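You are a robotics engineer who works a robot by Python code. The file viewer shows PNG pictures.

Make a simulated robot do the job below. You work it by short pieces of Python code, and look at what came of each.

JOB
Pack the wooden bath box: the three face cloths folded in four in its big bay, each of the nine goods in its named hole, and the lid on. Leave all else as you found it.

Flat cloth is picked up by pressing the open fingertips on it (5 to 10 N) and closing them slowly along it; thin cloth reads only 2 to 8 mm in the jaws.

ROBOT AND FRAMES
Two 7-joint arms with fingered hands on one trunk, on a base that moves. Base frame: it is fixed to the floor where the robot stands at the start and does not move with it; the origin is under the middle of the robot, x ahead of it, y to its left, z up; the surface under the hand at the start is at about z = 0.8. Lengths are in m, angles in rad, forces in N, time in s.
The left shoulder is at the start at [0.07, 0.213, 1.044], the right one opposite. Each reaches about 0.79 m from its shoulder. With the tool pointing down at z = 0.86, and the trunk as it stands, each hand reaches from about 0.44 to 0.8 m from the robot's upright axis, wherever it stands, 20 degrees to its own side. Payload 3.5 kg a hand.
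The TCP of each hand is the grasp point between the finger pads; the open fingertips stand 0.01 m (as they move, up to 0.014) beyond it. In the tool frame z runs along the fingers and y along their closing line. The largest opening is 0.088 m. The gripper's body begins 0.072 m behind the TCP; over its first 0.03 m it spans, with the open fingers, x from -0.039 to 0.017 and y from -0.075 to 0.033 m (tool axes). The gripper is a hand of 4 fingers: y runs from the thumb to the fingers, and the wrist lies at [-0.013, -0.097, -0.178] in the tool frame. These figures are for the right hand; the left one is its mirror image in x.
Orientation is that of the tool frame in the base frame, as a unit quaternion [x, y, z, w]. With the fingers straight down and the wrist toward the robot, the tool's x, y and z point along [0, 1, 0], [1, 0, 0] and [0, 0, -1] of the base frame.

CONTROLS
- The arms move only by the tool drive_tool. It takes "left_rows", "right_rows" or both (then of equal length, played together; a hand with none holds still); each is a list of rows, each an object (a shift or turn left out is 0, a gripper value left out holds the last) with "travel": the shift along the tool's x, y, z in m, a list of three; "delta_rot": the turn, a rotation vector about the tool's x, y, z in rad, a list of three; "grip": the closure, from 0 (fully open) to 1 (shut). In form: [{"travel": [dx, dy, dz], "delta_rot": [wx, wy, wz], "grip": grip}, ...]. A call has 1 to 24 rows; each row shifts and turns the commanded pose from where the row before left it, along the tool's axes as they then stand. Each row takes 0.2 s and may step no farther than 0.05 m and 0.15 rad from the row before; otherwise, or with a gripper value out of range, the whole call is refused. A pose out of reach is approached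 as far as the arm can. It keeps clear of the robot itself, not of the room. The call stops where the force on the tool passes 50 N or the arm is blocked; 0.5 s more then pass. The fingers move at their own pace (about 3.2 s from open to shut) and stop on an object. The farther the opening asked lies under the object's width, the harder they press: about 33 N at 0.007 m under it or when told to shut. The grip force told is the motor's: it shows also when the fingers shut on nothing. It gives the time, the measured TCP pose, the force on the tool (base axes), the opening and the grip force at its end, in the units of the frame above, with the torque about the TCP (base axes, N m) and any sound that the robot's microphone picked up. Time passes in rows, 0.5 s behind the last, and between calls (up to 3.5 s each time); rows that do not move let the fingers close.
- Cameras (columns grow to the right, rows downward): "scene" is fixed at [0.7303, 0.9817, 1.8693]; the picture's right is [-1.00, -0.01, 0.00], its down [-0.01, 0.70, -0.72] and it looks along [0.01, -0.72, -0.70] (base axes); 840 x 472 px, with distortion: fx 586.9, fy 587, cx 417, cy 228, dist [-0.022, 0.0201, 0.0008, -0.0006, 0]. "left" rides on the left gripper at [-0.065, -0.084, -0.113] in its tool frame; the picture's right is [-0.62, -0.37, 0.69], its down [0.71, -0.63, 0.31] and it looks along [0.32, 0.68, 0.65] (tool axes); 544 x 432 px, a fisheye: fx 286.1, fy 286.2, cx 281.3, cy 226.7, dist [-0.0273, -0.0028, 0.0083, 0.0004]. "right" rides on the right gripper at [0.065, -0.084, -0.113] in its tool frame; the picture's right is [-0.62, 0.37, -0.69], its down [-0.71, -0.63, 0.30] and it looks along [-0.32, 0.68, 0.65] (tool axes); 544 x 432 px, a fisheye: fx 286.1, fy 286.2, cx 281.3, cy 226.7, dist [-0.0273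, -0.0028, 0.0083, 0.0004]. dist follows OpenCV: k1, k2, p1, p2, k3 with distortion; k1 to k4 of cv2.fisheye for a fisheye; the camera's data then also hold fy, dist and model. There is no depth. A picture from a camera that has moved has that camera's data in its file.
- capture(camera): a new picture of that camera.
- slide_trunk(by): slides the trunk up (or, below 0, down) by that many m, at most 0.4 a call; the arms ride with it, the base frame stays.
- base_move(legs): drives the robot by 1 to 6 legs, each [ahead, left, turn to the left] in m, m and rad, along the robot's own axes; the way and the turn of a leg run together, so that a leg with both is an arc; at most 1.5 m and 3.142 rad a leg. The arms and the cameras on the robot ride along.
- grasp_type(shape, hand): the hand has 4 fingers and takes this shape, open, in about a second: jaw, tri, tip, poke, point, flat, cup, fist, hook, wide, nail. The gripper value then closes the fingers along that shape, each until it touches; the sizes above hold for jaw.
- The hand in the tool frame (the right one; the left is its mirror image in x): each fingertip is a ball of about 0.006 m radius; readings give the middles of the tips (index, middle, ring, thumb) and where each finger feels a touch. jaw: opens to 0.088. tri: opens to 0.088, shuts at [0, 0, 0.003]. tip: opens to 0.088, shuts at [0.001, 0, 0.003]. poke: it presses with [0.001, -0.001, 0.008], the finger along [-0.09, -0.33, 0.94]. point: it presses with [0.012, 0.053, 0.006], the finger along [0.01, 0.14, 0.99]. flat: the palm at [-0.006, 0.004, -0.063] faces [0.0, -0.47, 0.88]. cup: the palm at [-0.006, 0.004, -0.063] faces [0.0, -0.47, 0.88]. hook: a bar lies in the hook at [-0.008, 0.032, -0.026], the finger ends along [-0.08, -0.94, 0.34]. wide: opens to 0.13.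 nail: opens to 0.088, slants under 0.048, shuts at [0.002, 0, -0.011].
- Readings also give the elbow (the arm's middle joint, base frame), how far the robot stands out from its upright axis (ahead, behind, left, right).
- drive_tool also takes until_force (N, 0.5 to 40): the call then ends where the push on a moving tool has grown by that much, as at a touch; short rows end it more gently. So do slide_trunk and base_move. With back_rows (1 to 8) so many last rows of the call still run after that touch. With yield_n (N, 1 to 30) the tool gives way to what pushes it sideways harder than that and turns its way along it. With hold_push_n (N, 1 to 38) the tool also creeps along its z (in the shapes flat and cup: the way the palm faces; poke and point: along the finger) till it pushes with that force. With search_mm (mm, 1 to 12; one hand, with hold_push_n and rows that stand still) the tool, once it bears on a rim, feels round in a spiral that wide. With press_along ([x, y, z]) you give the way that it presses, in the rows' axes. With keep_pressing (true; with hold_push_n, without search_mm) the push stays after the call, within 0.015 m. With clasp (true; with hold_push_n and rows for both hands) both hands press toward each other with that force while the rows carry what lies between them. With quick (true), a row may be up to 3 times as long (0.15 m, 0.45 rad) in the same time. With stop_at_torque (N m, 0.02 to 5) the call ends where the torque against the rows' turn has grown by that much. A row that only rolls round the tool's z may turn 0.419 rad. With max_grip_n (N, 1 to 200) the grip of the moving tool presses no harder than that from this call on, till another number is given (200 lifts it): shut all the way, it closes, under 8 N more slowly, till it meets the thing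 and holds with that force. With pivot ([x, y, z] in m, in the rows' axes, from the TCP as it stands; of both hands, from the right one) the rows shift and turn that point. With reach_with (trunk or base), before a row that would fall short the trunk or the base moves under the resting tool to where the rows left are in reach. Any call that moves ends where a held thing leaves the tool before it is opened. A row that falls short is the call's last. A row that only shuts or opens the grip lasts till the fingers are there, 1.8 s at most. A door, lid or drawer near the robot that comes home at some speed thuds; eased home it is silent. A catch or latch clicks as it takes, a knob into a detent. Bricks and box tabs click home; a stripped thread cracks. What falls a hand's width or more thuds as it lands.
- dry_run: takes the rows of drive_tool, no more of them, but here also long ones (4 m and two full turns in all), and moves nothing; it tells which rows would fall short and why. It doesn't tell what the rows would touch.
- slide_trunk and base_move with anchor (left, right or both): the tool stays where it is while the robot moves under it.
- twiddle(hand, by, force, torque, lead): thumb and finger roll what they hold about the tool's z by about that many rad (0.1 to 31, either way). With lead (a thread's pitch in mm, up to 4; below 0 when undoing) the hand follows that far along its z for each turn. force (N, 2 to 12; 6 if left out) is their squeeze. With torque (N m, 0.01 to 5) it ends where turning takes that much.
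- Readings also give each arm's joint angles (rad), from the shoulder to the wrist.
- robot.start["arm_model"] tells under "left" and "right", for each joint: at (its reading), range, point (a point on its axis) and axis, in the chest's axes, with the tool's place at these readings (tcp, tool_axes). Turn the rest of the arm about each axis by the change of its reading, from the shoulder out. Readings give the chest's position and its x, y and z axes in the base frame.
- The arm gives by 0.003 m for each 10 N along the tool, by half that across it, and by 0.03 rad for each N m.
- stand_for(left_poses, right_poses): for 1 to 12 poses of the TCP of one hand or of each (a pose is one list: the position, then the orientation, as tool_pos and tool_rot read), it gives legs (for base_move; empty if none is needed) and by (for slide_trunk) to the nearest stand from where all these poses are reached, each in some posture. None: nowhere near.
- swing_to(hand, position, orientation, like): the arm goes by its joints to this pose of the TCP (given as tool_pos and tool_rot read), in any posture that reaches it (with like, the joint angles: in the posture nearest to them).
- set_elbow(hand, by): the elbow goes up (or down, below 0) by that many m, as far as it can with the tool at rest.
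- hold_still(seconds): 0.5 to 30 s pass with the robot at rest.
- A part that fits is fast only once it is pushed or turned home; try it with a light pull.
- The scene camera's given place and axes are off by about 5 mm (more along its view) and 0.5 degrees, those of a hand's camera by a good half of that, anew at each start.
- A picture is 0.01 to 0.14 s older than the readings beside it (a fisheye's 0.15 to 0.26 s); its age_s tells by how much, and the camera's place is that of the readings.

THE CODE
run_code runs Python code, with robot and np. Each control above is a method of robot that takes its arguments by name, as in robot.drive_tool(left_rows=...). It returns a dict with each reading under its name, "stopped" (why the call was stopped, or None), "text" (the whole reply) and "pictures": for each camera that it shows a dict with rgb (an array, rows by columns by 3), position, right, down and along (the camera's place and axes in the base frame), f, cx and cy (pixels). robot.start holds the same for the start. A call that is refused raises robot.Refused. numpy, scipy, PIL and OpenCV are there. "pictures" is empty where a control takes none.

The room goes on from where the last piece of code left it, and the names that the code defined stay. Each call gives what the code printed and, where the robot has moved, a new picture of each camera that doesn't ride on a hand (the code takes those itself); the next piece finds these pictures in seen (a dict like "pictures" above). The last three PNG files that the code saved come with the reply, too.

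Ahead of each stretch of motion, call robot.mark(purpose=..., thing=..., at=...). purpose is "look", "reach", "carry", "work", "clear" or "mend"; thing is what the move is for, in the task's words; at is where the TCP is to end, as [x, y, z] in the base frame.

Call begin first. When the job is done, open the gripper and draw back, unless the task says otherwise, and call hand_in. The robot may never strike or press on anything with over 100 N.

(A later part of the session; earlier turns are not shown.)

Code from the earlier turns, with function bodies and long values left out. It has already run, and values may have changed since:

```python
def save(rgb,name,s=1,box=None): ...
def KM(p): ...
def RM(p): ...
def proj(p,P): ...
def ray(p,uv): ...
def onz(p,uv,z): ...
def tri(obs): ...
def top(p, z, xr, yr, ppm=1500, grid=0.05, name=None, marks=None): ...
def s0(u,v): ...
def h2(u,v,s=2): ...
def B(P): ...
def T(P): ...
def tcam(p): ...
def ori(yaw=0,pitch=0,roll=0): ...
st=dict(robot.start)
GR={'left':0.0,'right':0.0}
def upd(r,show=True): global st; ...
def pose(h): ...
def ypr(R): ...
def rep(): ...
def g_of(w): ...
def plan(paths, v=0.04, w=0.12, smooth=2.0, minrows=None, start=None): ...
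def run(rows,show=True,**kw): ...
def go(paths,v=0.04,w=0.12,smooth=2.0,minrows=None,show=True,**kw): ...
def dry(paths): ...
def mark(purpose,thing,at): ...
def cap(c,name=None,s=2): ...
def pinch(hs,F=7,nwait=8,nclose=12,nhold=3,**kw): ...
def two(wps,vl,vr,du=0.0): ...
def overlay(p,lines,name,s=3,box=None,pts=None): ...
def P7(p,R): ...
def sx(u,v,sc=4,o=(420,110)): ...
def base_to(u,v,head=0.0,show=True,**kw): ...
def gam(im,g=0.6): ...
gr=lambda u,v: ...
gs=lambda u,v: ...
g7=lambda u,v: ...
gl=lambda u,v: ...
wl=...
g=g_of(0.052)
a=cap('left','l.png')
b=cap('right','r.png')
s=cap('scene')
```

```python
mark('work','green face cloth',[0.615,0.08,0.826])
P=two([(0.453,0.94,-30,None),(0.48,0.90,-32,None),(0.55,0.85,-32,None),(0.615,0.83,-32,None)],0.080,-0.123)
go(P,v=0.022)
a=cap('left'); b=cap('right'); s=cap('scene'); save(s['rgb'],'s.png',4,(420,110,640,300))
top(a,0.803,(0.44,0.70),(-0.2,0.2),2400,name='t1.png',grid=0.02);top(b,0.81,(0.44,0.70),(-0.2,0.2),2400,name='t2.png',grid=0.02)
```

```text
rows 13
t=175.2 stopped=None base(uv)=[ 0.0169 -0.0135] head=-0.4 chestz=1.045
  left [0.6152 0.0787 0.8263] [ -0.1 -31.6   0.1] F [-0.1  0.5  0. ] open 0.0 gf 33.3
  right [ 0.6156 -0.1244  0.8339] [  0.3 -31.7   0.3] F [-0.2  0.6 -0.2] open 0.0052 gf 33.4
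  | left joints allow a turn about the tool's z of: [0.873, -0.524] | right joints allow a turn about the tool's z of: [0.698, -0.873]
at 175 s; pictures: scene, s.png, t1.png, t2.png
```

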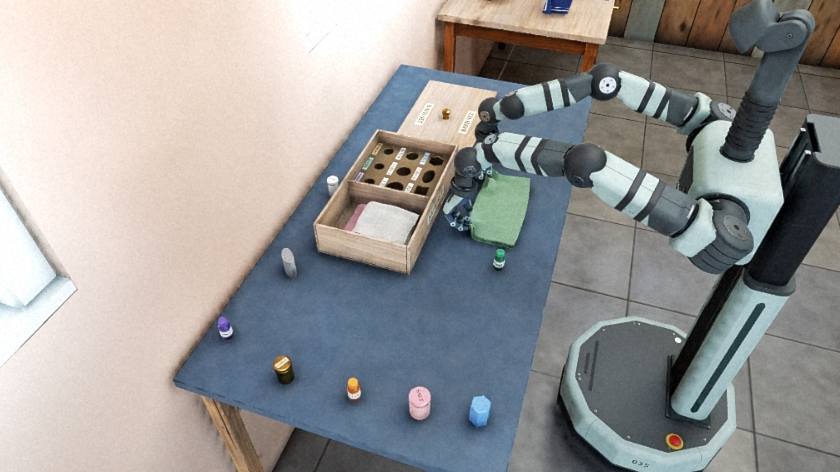

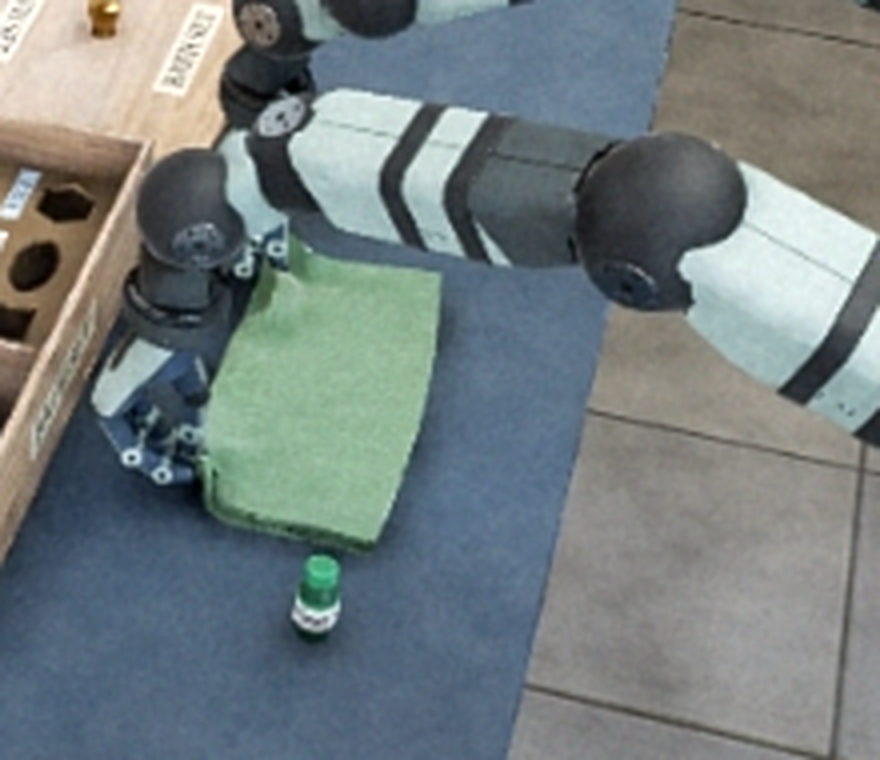

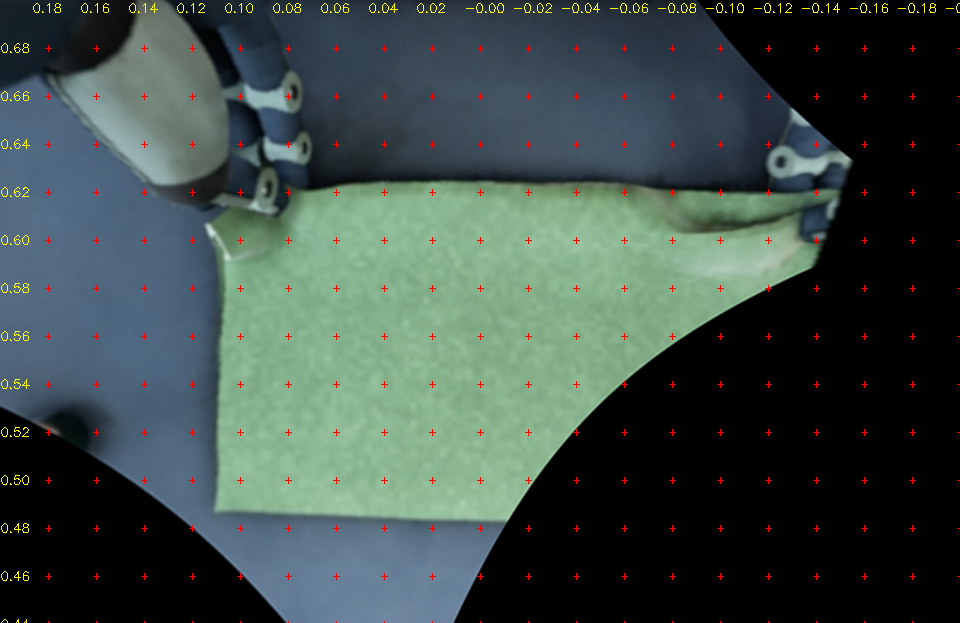

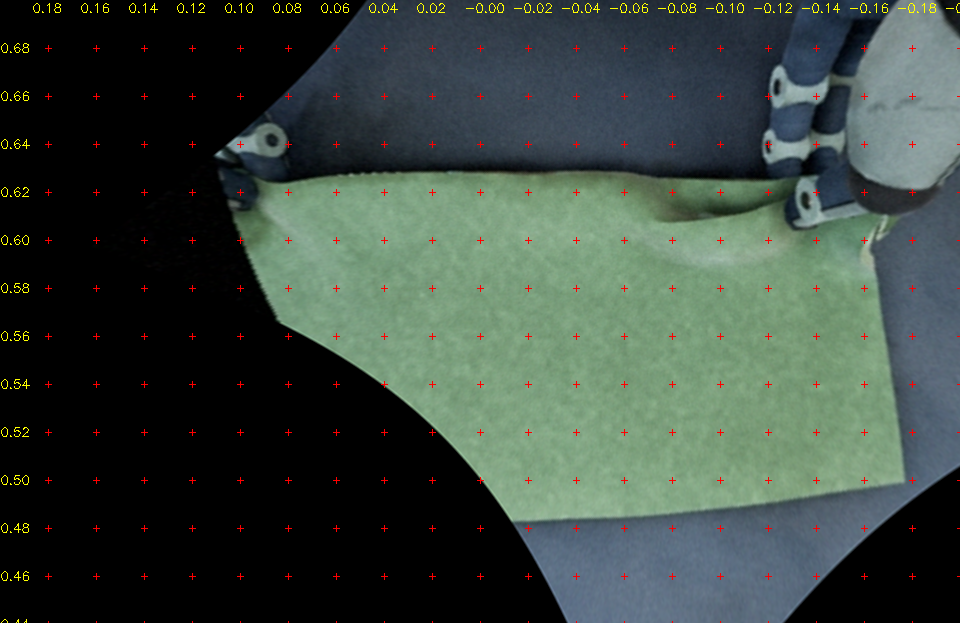

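```python
mark('clear','green face cloth',[0.57,0.04,0.93])
g=g_of(0.04)
P={'left':[([0.618,0.079,0.826],ori(0,-30),g),([0.627,0.079,0.885],ori(0,-20),g),([0.565,0.04,0.925],ori(-40,0),g_of(0.06))],
   'right':[([0.618,-0.124,0.834],ori(0,-30),g),([0.63,-0.125,0.89],ori(0,-20),g),([0.53,-0.2,0.985],ori(0,0),g_of(0.05))]}
go(P,v=0.033,minrows=[7,2,2],smooth=1.5)
a=cap('left'); b=cap('right'); s=cap('scene'); save(s['rgb'],'s.png',4,(420,110,640,300))
top(a,0.804,(0.44,0.70),(-0.22,0.2),2400,name='t1.png',grid=0.02);top(b,0.811,(0.44,0.70),(-0.22,0.2),2400,name='t2.png',grid=0.02)
```

```text
rows 17
t=179.7 stopped=None base(uv)=[ 0.0169 -0.0135] head=-0.4 chestz=1.045
  left [0.5655 0.0394 0.926 ] [-40.   -0.4  -0. ] F [0.  0.3 0.1] open 0.0607 gf 0.0
  right [ 0.5297 -0.2     0.9862] [-0.4 -0.5 -0.2] F [-0.2  0.2 -0.5] open 0.0496 gf 0.0
  | left joints allow a turn about the tool's z of: [1.92, -1.571] | right joints allow a turn about the tool's z of: [1.571, -4.363]
at 180 s; pictures: scene, s.png, t1.png, t2.png
```

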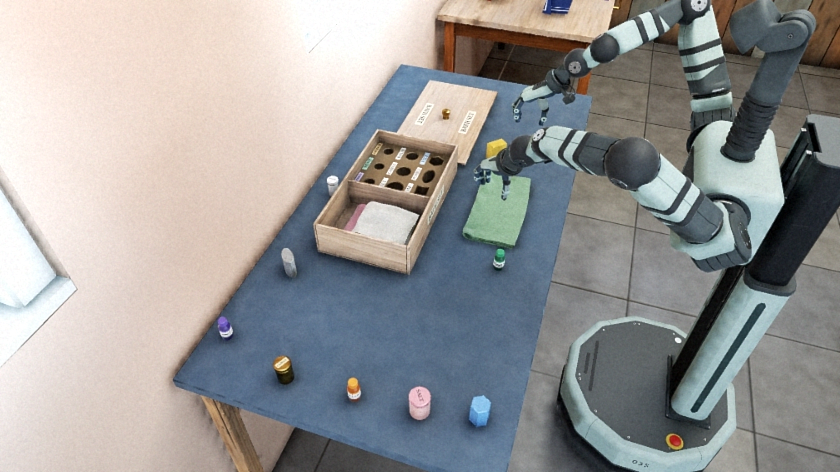

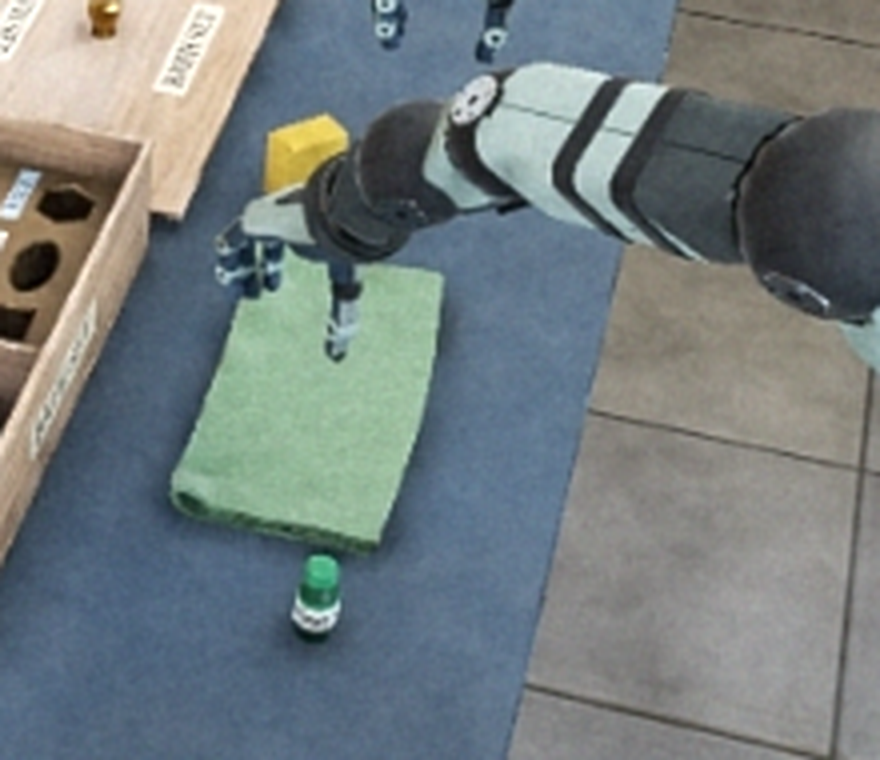

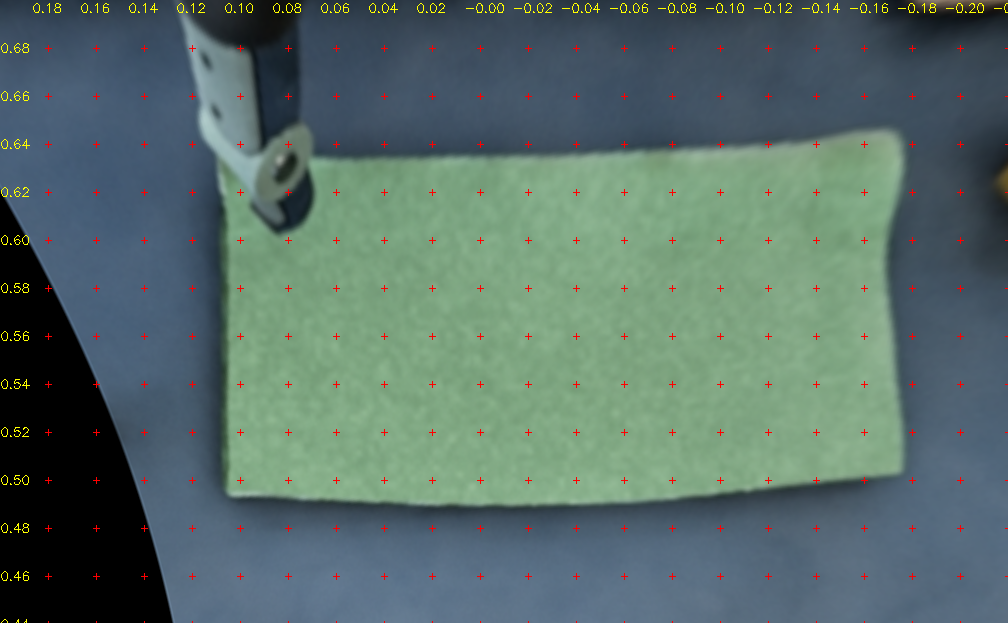

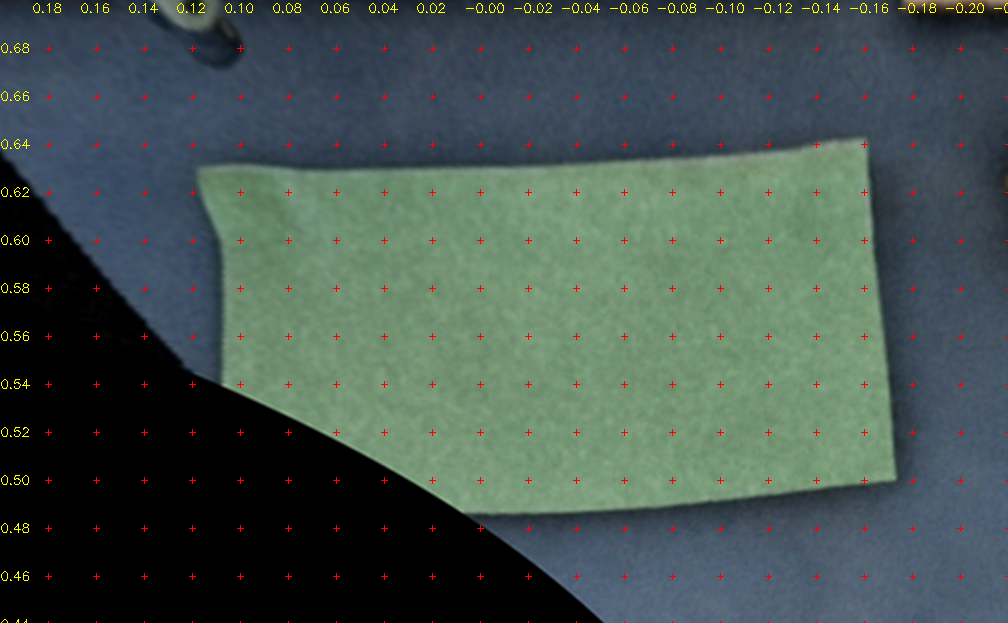

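```python
mark('reach','green face cloth',[0.558,-0.032,0.812])
g=g_of(0.06)
go({'left':[([0.558,-0.025,0.88],ori(-84),g),([0.558,-0.032,0.824],ori(-88),g)]},v=[0.04,0.025],w=0.13)
r=pinch(['left'],F=8,nwait=6,nclose=12,nhold=2)
print(st['left_fingertips'])
a=cap('left','l.png'); b=cap('right'); top(b,0.811,(0.44,0.70),(-0.22,0.2),2400,name='t2.png',grid=0.02)
```

```text
rows 11
t=182.2 stopped=None base(uv)=[ 0.0169 -0.0135] head=-0.4 chestz=1.045
  left [ 0.5579 -0.0328  0.8239] [-88.1   0.2  -0.1] F [0.  0.2 0.1] open 0.0607 gf 0.0
  right [ 0.5297 -0.2001  0.9862] [-0.2 -0.4 -0.1] F [-0.2  0.2 -0.5] open 0.0496 gf 0.0
  | left joints allow a turn about the tool's z of: [0.873, -1.92]
rows 20
t=188.8 stopped=None base(uv)=[ 0.0169 -0.0135] head=-0.4 chestz=1.045
  left [ 0.5582 -0.0344  0.8122] [-88.2   0.6   0.1] F [0.  0.2 8.4] open 0.0078 gf 33.1
  right [ 0.5295 -0.2     0.9869] [-0.3 -0.4 -0.1] F [-0.3  0.2 -0.3] open 0.0496 gf 0.0
  | left_mean force: [-0.16, 0.01, 6.58] | right_mean force: [-0.17, 0.2, -0.31] | left joints allow a turn about the tool's z of: [0.873, -2.094]
[[-0.0044, 0.0111, 0.0035], [0.0097, 0.0116, 0.0029], [0.0224, 0.0065, 0.001], [-0.0011, -0.0037, 0.0001]]
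at 189 s; pictures: scene, l.png, t2.png
```

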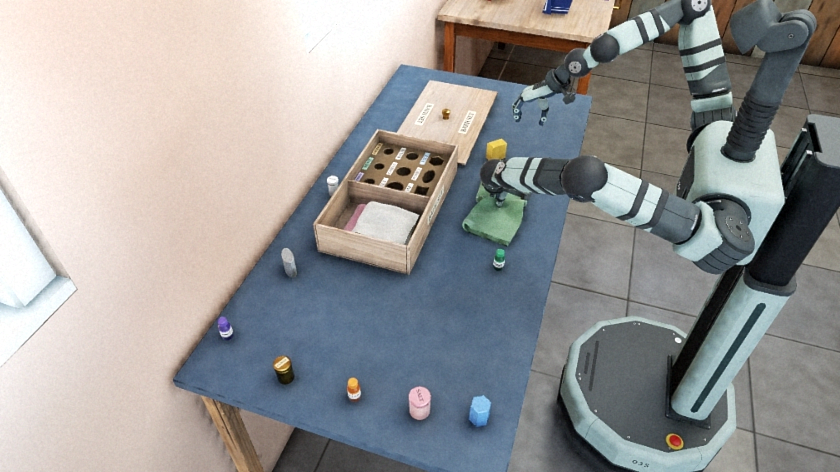

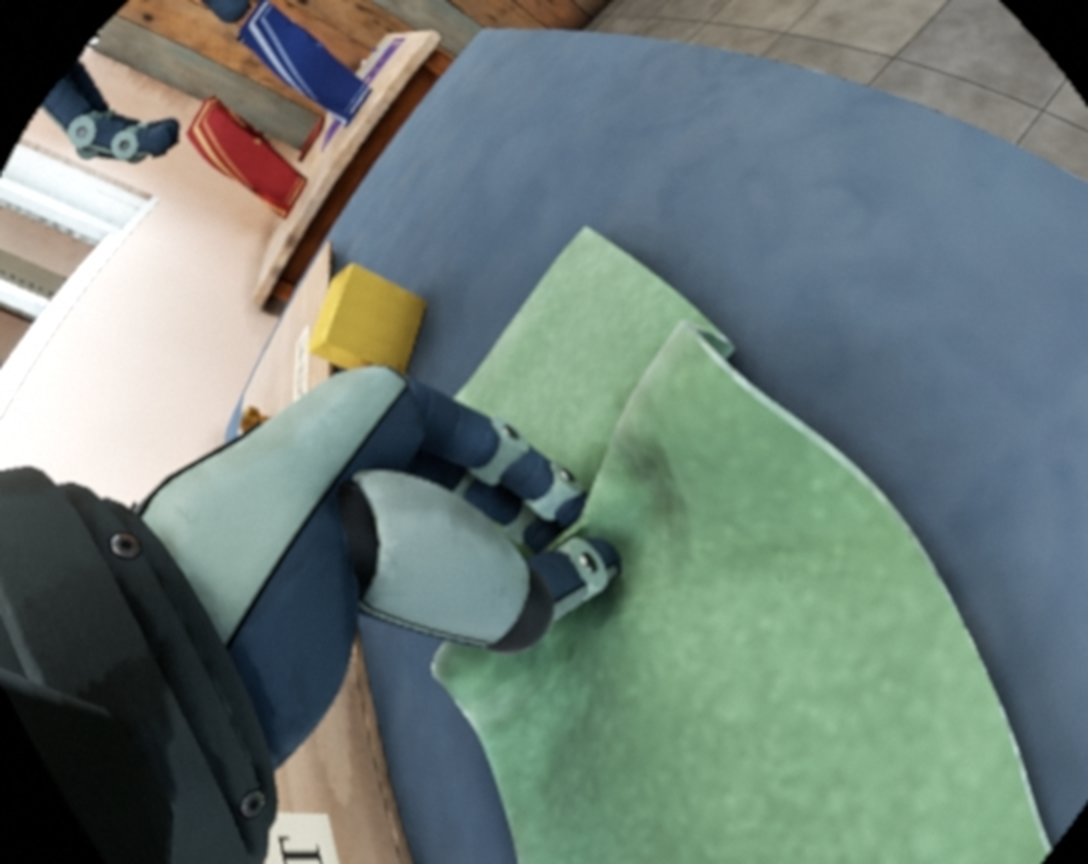

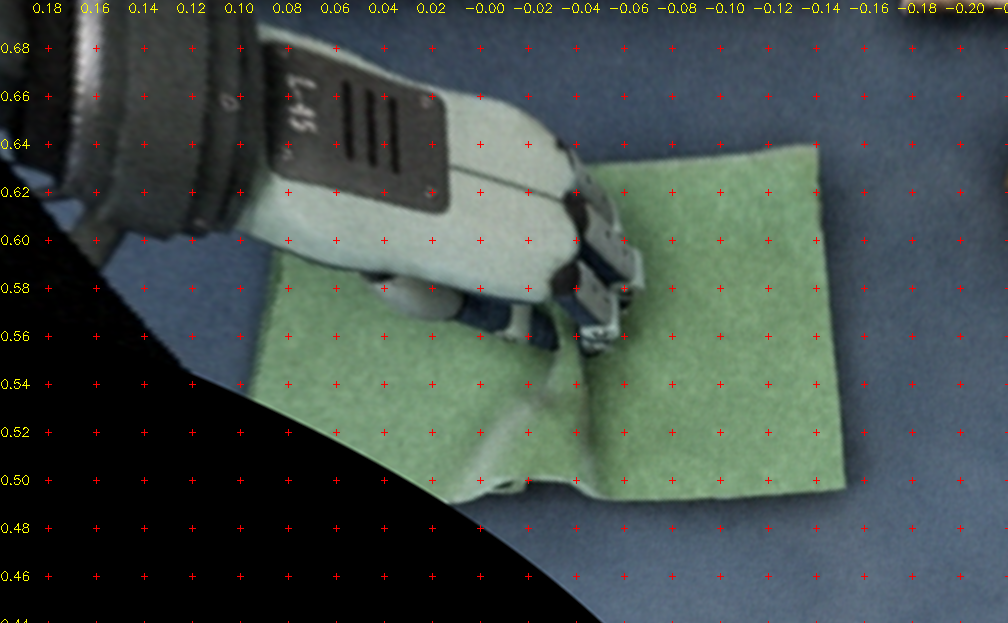

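```python
s=cap('scene'); save(s['rgb'],'s.png',10,(450,170,545,255))
save(gam(b['rgb']),'r.png',6,(0,40,180,260))
top(s,0.805,(0.44,0.70),(-0.22,0.2),2400,name='t.png',grid=0.02)
```

```text
at 189 s; pictures: s.png, r.png, t.png
```

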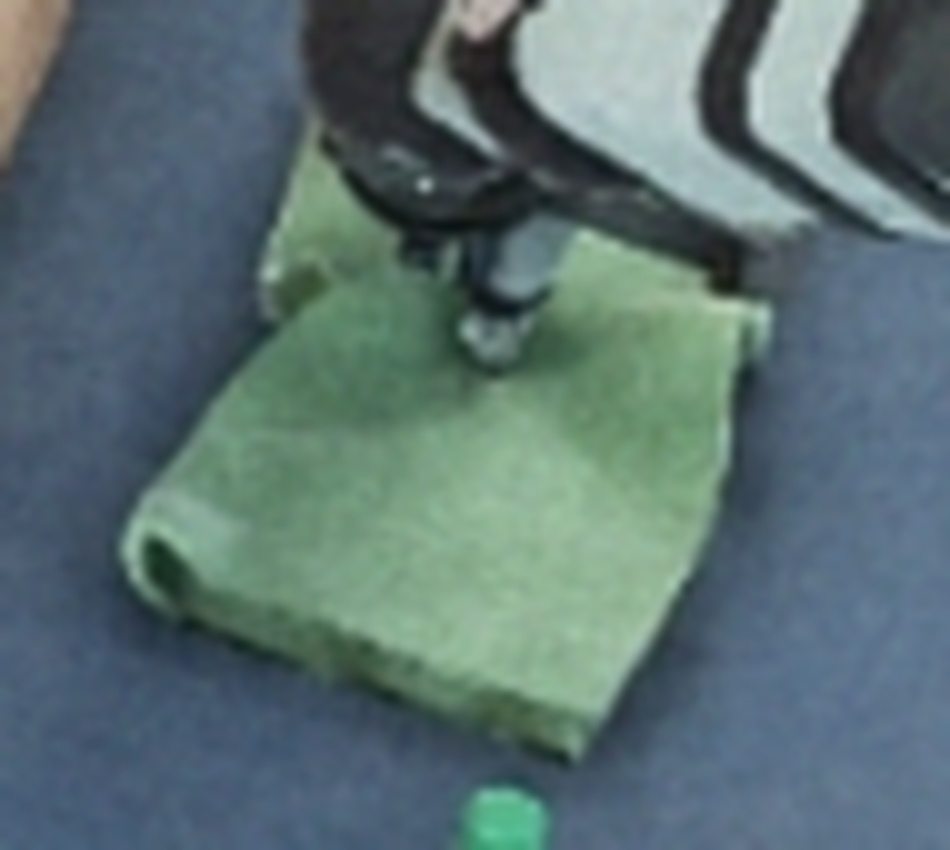

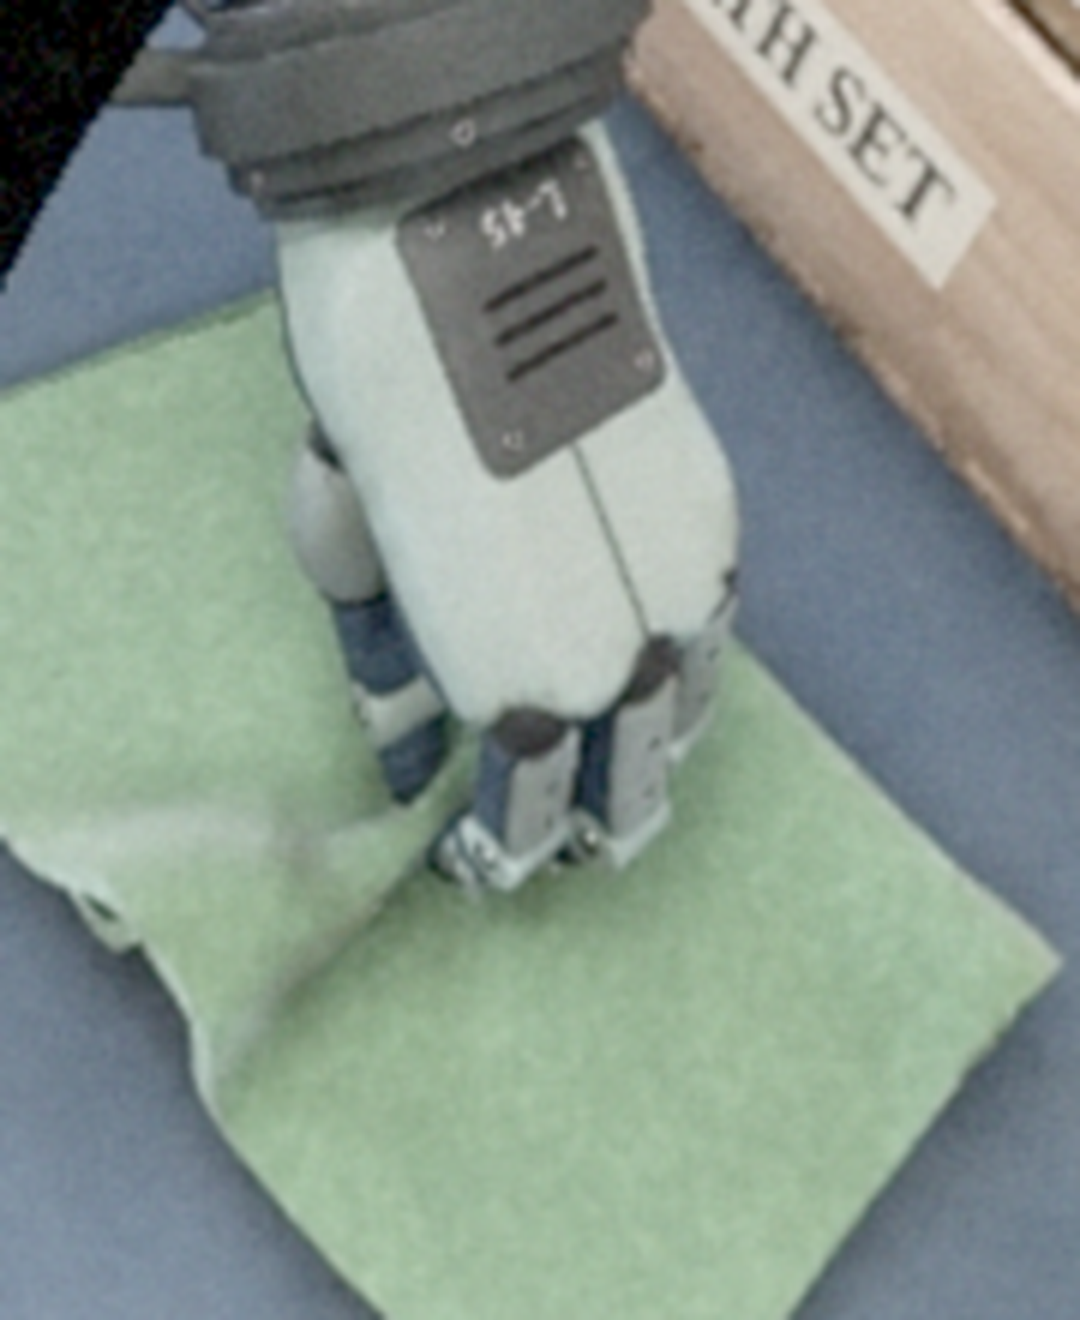

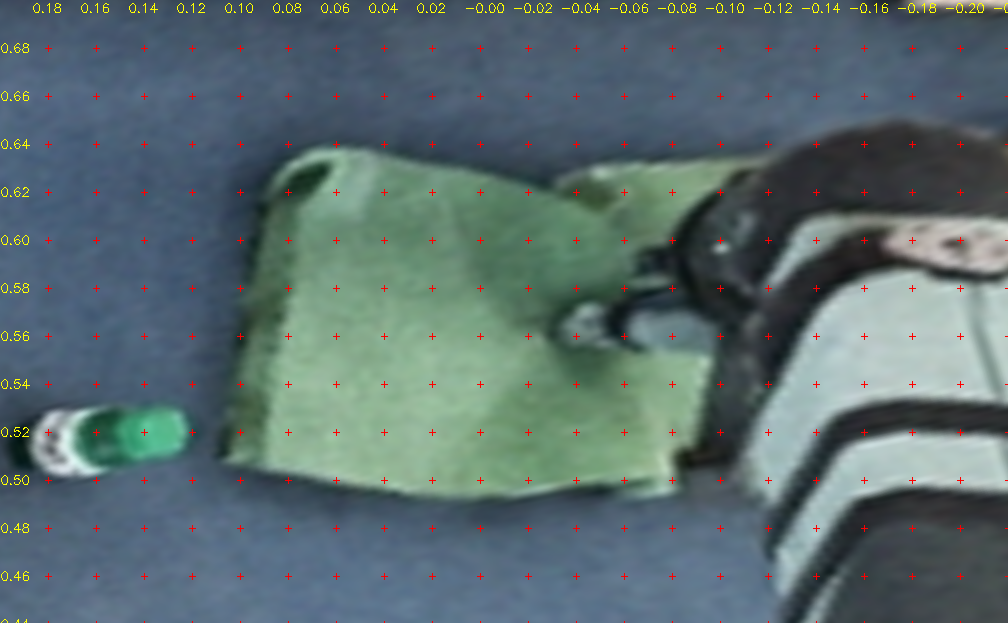

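```python
mark('carry','green face cloth',[0.445,0.173,1.02])
go({'left':[([0.558,-0.033,0.92],ori(-88))]},v=0.022)
print(st['left_fingertips'])
a=cap('left','l.png'); b=cap('right','r.png'); s=cap('scene'); save(s['rgb'],'s.png',8,(440,140,560,255))
```

```text
rows 7
t=190.7 stopped=None base(uv)=[ 0.0169 -0.0135] head=-0.4 chestz=1.045
  left [ 0.5578 -0.0321  0.9155] [-87.6  -0.4  -0.2] F [-0.2  0.  -0.2] open 0.0078 gf 33.2
  right [ 0.5299 -0.2     0.9866] [-0.3 -0.4 -0.1] F [-0.3  0.1 -0.3] open 0.0496 gf 0.0
  | left joints allow a turn about the tool's z of: [0.873, -1.92]
[[-0.0038, 0.0123, 0.0027], [0.0087, 0.0112, 0.0027], [0.0224, 0.0065, 0.001], [-0.0011, -0.0037, 0.0001]]
at 191 s; pictures: scene, l.png, r.png, s.png
```

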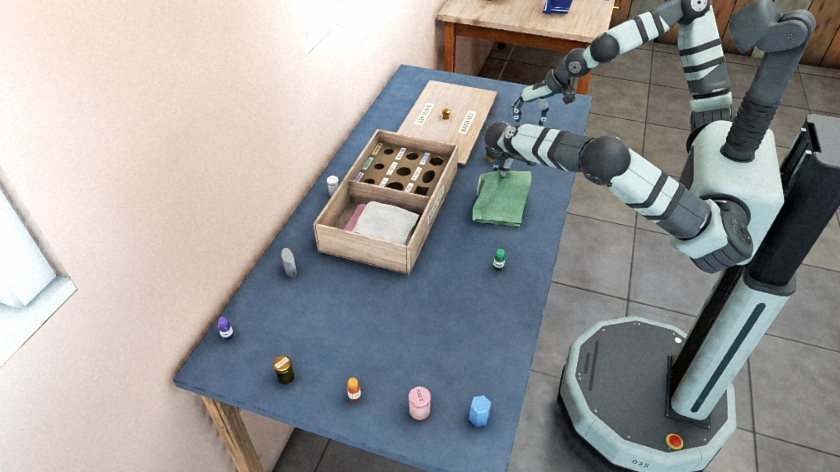

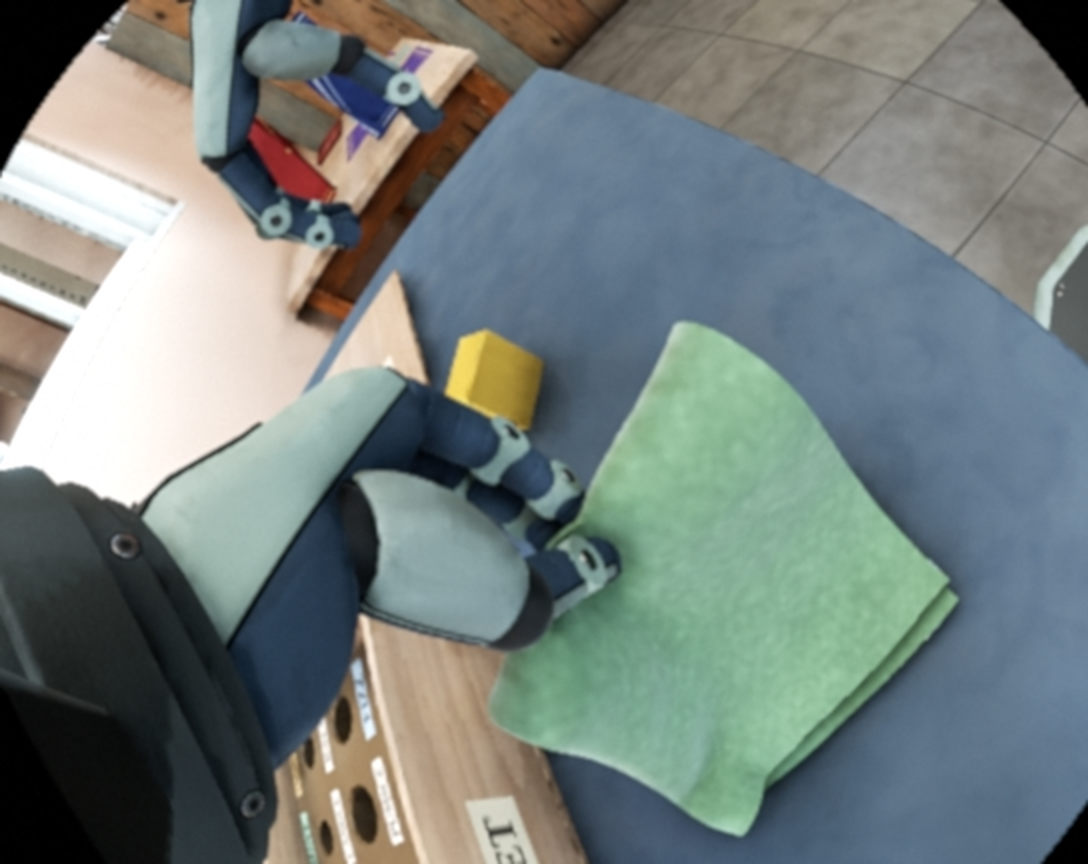

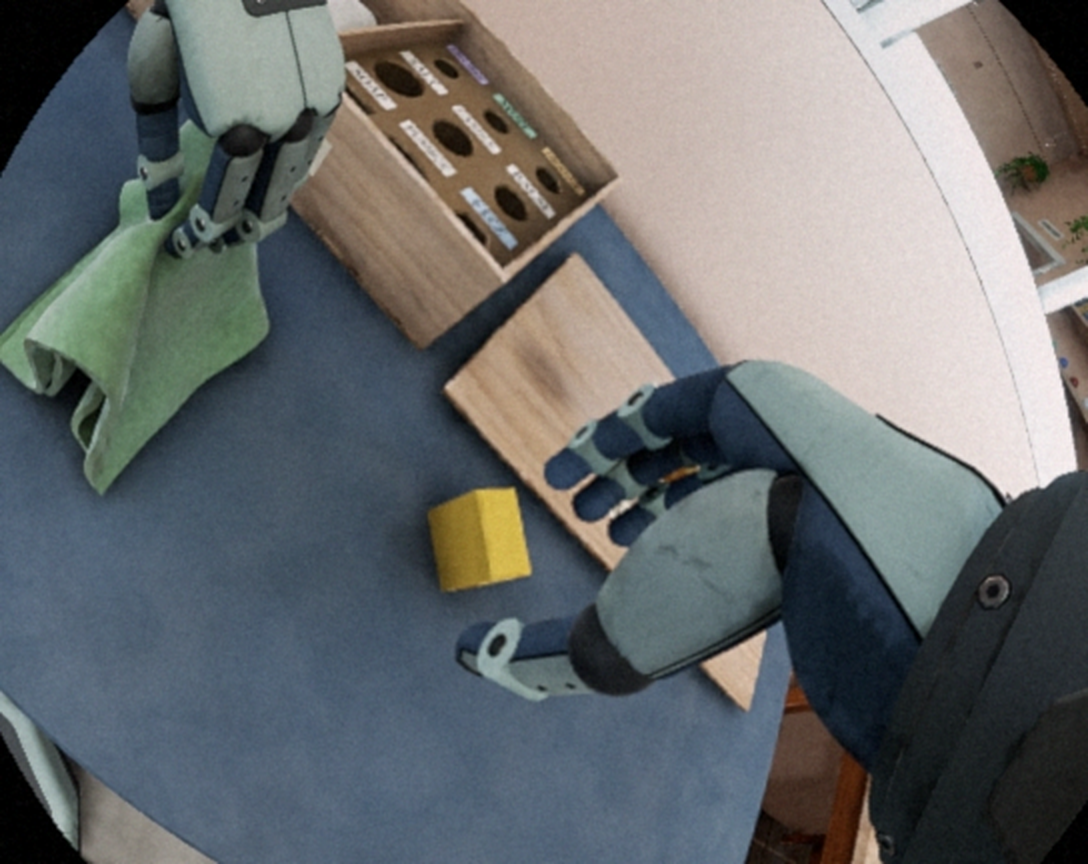

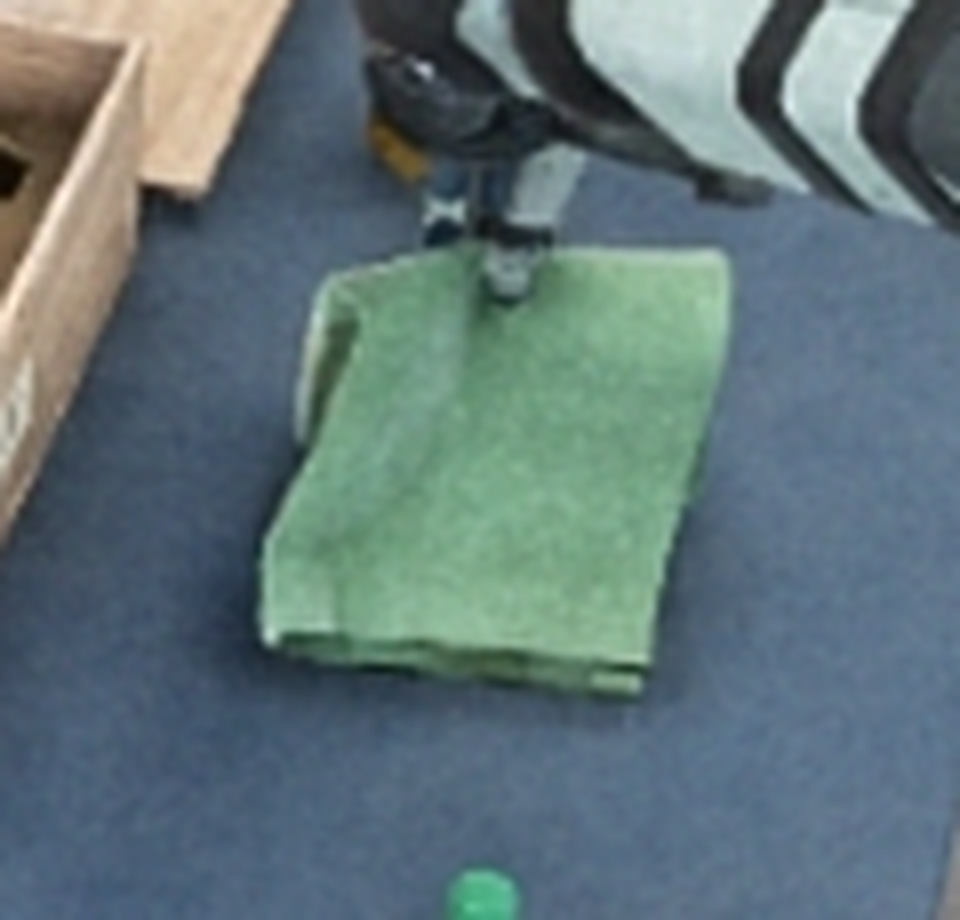

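```python
go({'left':[([0.555,-0.03,0.975],ori(-86)),([0.53,0.04,1.02],ori(-55,-5)),([0.425,0.173,1.02],ori(0,-28))]},v=[0.025,0.03,0.03],w=0.11)
base_to(0.285,-0.0135,-0.4)
print(st['left_fingertips'])
a=cap('left','l.png'); b=cap('right','r.png'); s=cap('scene'); save(s['rgb'],'s.png',4,(300,100,560,300))
dry({'left':[([0.67,0.173,0.965],ori(0,-30)),([0.76,0.173,0.94],ori(0,-30)),([0.84,0.173,0.90],ori(0,-28)),([0.885,0.173,0.875],ori(0,-24))]})
```

```text
rows 19
t=194.9 stopped=None base(uv)=[ 0.0169 -0.0135] head=-0.4 chestz=1.045
  left [0.4257 0.1744 1.0194] [ -0.2 -27.9   0.1] F [ 0.1  0.3 -0.5] open 0.0044 gf 32.7
  right [ 0.5299 -0.1995  0.9867] [-0.3 -0.4 -0.3] F [-0.3  0.  -0.3] open 0.0496 gf 0.0
  | left joints allow a turn about the tool's z of: [1.396, -1.047]
t=197.7 stopped=None base(uv)=[ 0.2846 -0.0105] head=-0.5 chestz=1.045
  left [0.6944 0.1742 1.02  ] [ -0.3 -27.8   0.1] F [-0.   0.7 -0.5] open 0.0041 gf 33.5
  right [ 0.7991 -0.1988  0.9872] [-0.2 -0.4 -0.3] F [-0.4 -0.1 -0.6] open 0.0496 gf 0.0
[[-0.006, 0.0103, 0.0038], [0.008, 0.0102, 0.0026], [0.0227, 0.0042, 0.001], [0.0014, -0.0035, 0.001]]
every row is in reach
left fingertips at the last pose, as now bent (base frame): [[0.901, -0.117, 0.868], [0.906, -0.104, 0.868], [0.906, -0.088, 0.872], [0.892, -0.107, 0.875]]
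at 200 s; pictures: scene, l.png, r.png, s.png
```

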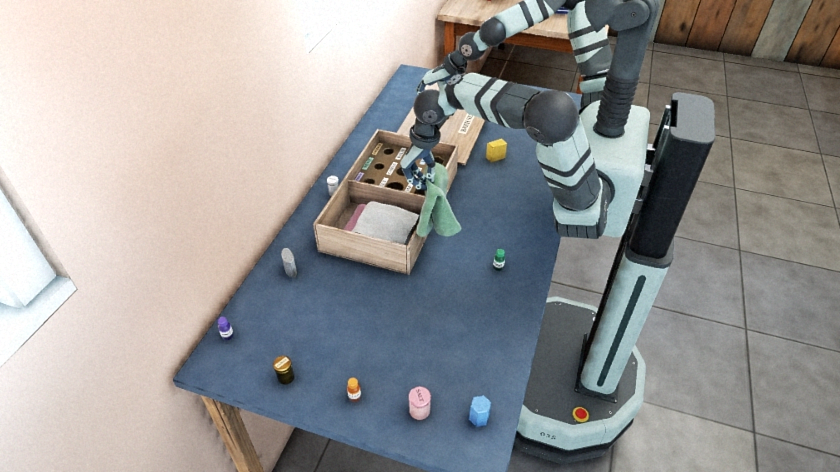

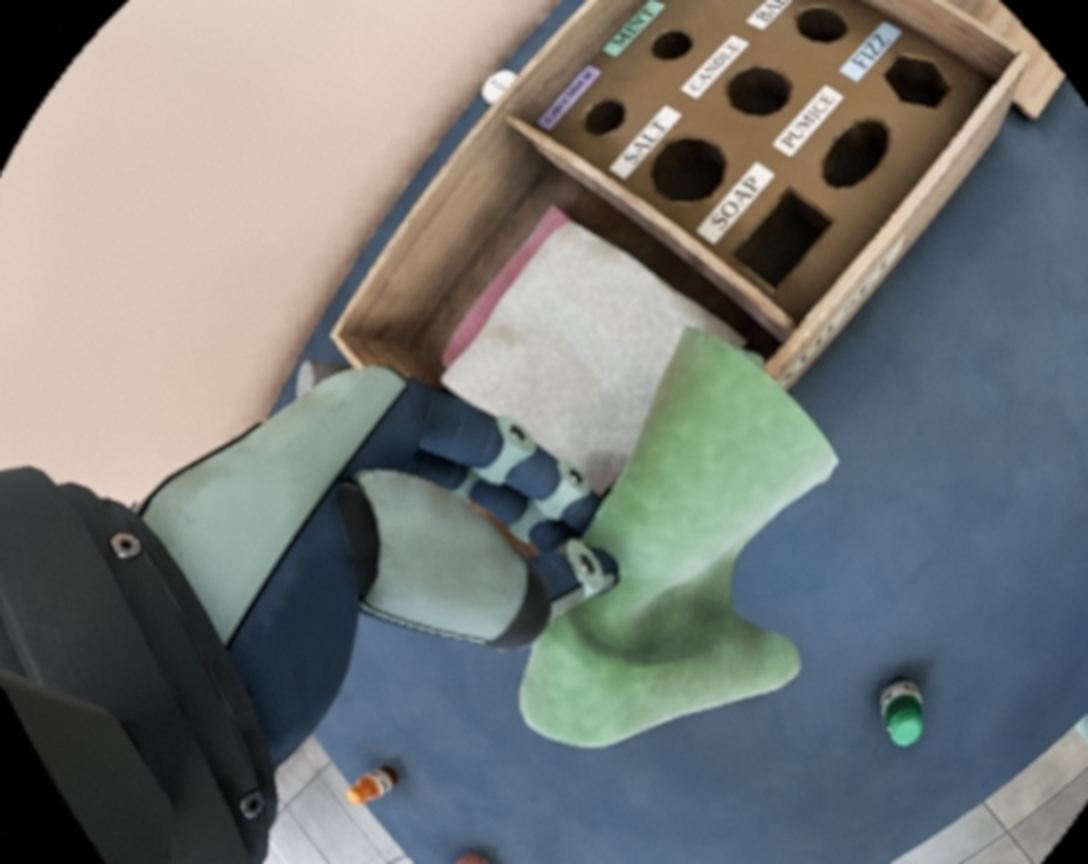

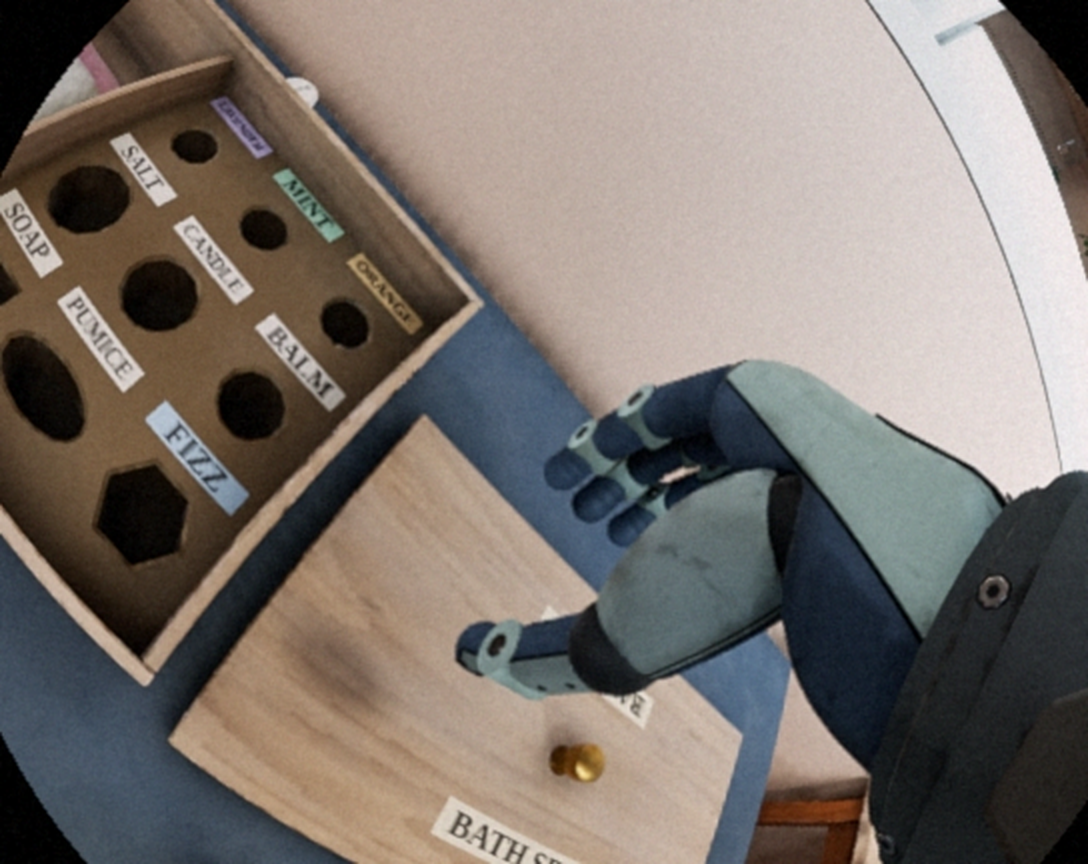

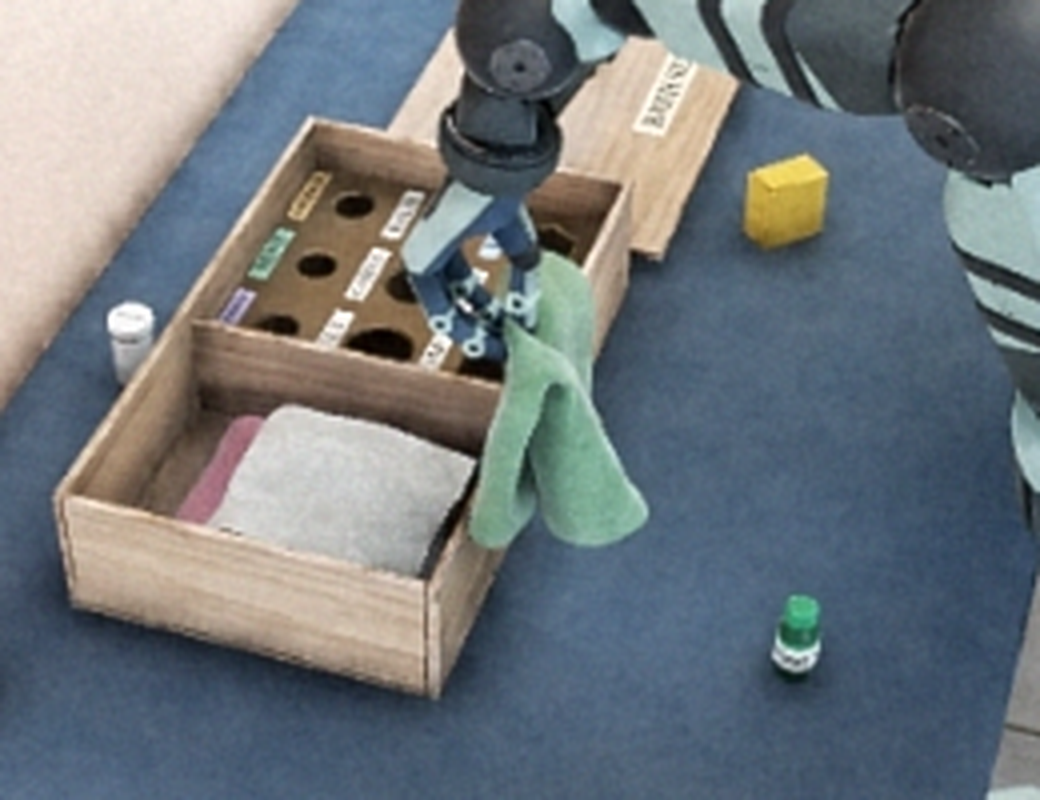

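```python
VIEW_L4=a; VIEW_R4=b
for z in [0.99,1.005,1.02]:
    print(z,[onz(a,h2(*uv),z)[:2] for uv in [(690,330),(838,460),(520,700),(600,745)]])
sg=lambda u,v:(s,sx(u,v,4,(300,100)))
print(tri([(a,h2(795,675)),sg(645,510)]), tri([(a,h2(838,460)),sg(585,275)]))
top(a,1.0,(0.58,0.82),(0.04,0.30),2500,name='t.png',grid=0.02)
```

```text
0.99 [array([0.7242, 0.1128]), array([0.6649, 0.1107]), array([0.6791, 0.2503]), array([0.6471, 0.2364])]
1.005 [array([0.7196, 0.1125]), array([0.6656, 0.1105]), array([0.6785, 0.2378]), array([0.6494, 0.2251])]
1.02 [array([0.7151, 0.1122]), array([0.6663, 0.1104]), array([0.6779, 0.2253]), array([0.6516, 0.2139])]
(array([0.6081, 0.1903, 0.9155]), [0.0035640259336439523, 0.0035640259336440906]) (array([0.6706, 0.1119, 1.0148]), [0.004756750598647924, 0.004756750598647837])
at 200 s; pictures: t.png
```

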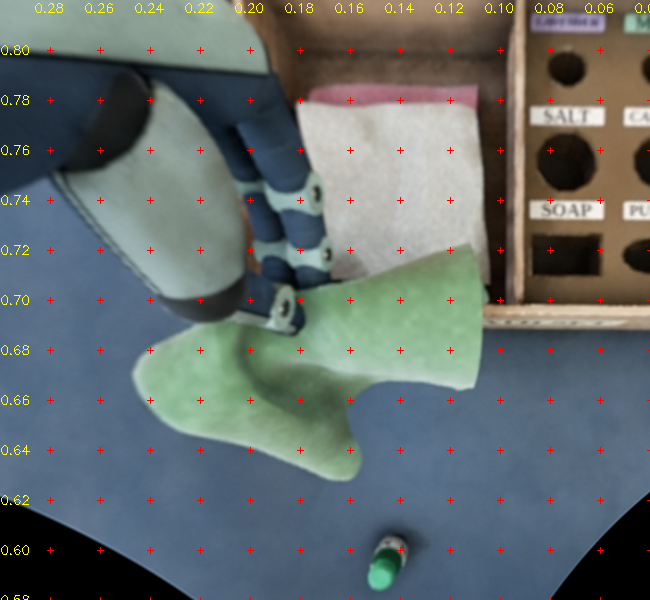

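```python
mark('carry','green face cloth',[0.885,0.175,0.876])
go({'left':[([0.668,0.175,1.005],ori(-8,-30)),([0.665,0.175,0.962],ori(-10,-30)),([0.755,0.175,0.935],ori(-10,-32)),([0.835,0.175,0.90],ori(-10,-30)),([0.882,0.175,0.878],ori(-10,-26))]},v=0.02)
a=cap('left','l.png'); s=cap('scene'); save(s['rgb'],'s.png',5,(300,120,480,290)); top(a,0.86,(0.70,0.97),(0.06,0.30),3000,grid=0.02,name='t.png')
```

```text
rows 18
t=203.4 stopped=None base(uv)=[ 0.2846 -0.0105] head=-0.5 chestz=1.045
  left [0.882  0.1749 0.8779] [-10.  -26.3   0.2] F [-0.6  0.5  0. ] open 0.0041 gf 33.0
  right [ 0.7999 -0.1988  0.9866] [-0.2 -0.5 -0.2] F [-0.5 -0.2 -0.3] open 0.0496 gf 0.1
  | left joints allow a turn about the tool's z of: [0.873, -1.396]
at 204 s; pictures: scene, l.png, s.png, t.png
```

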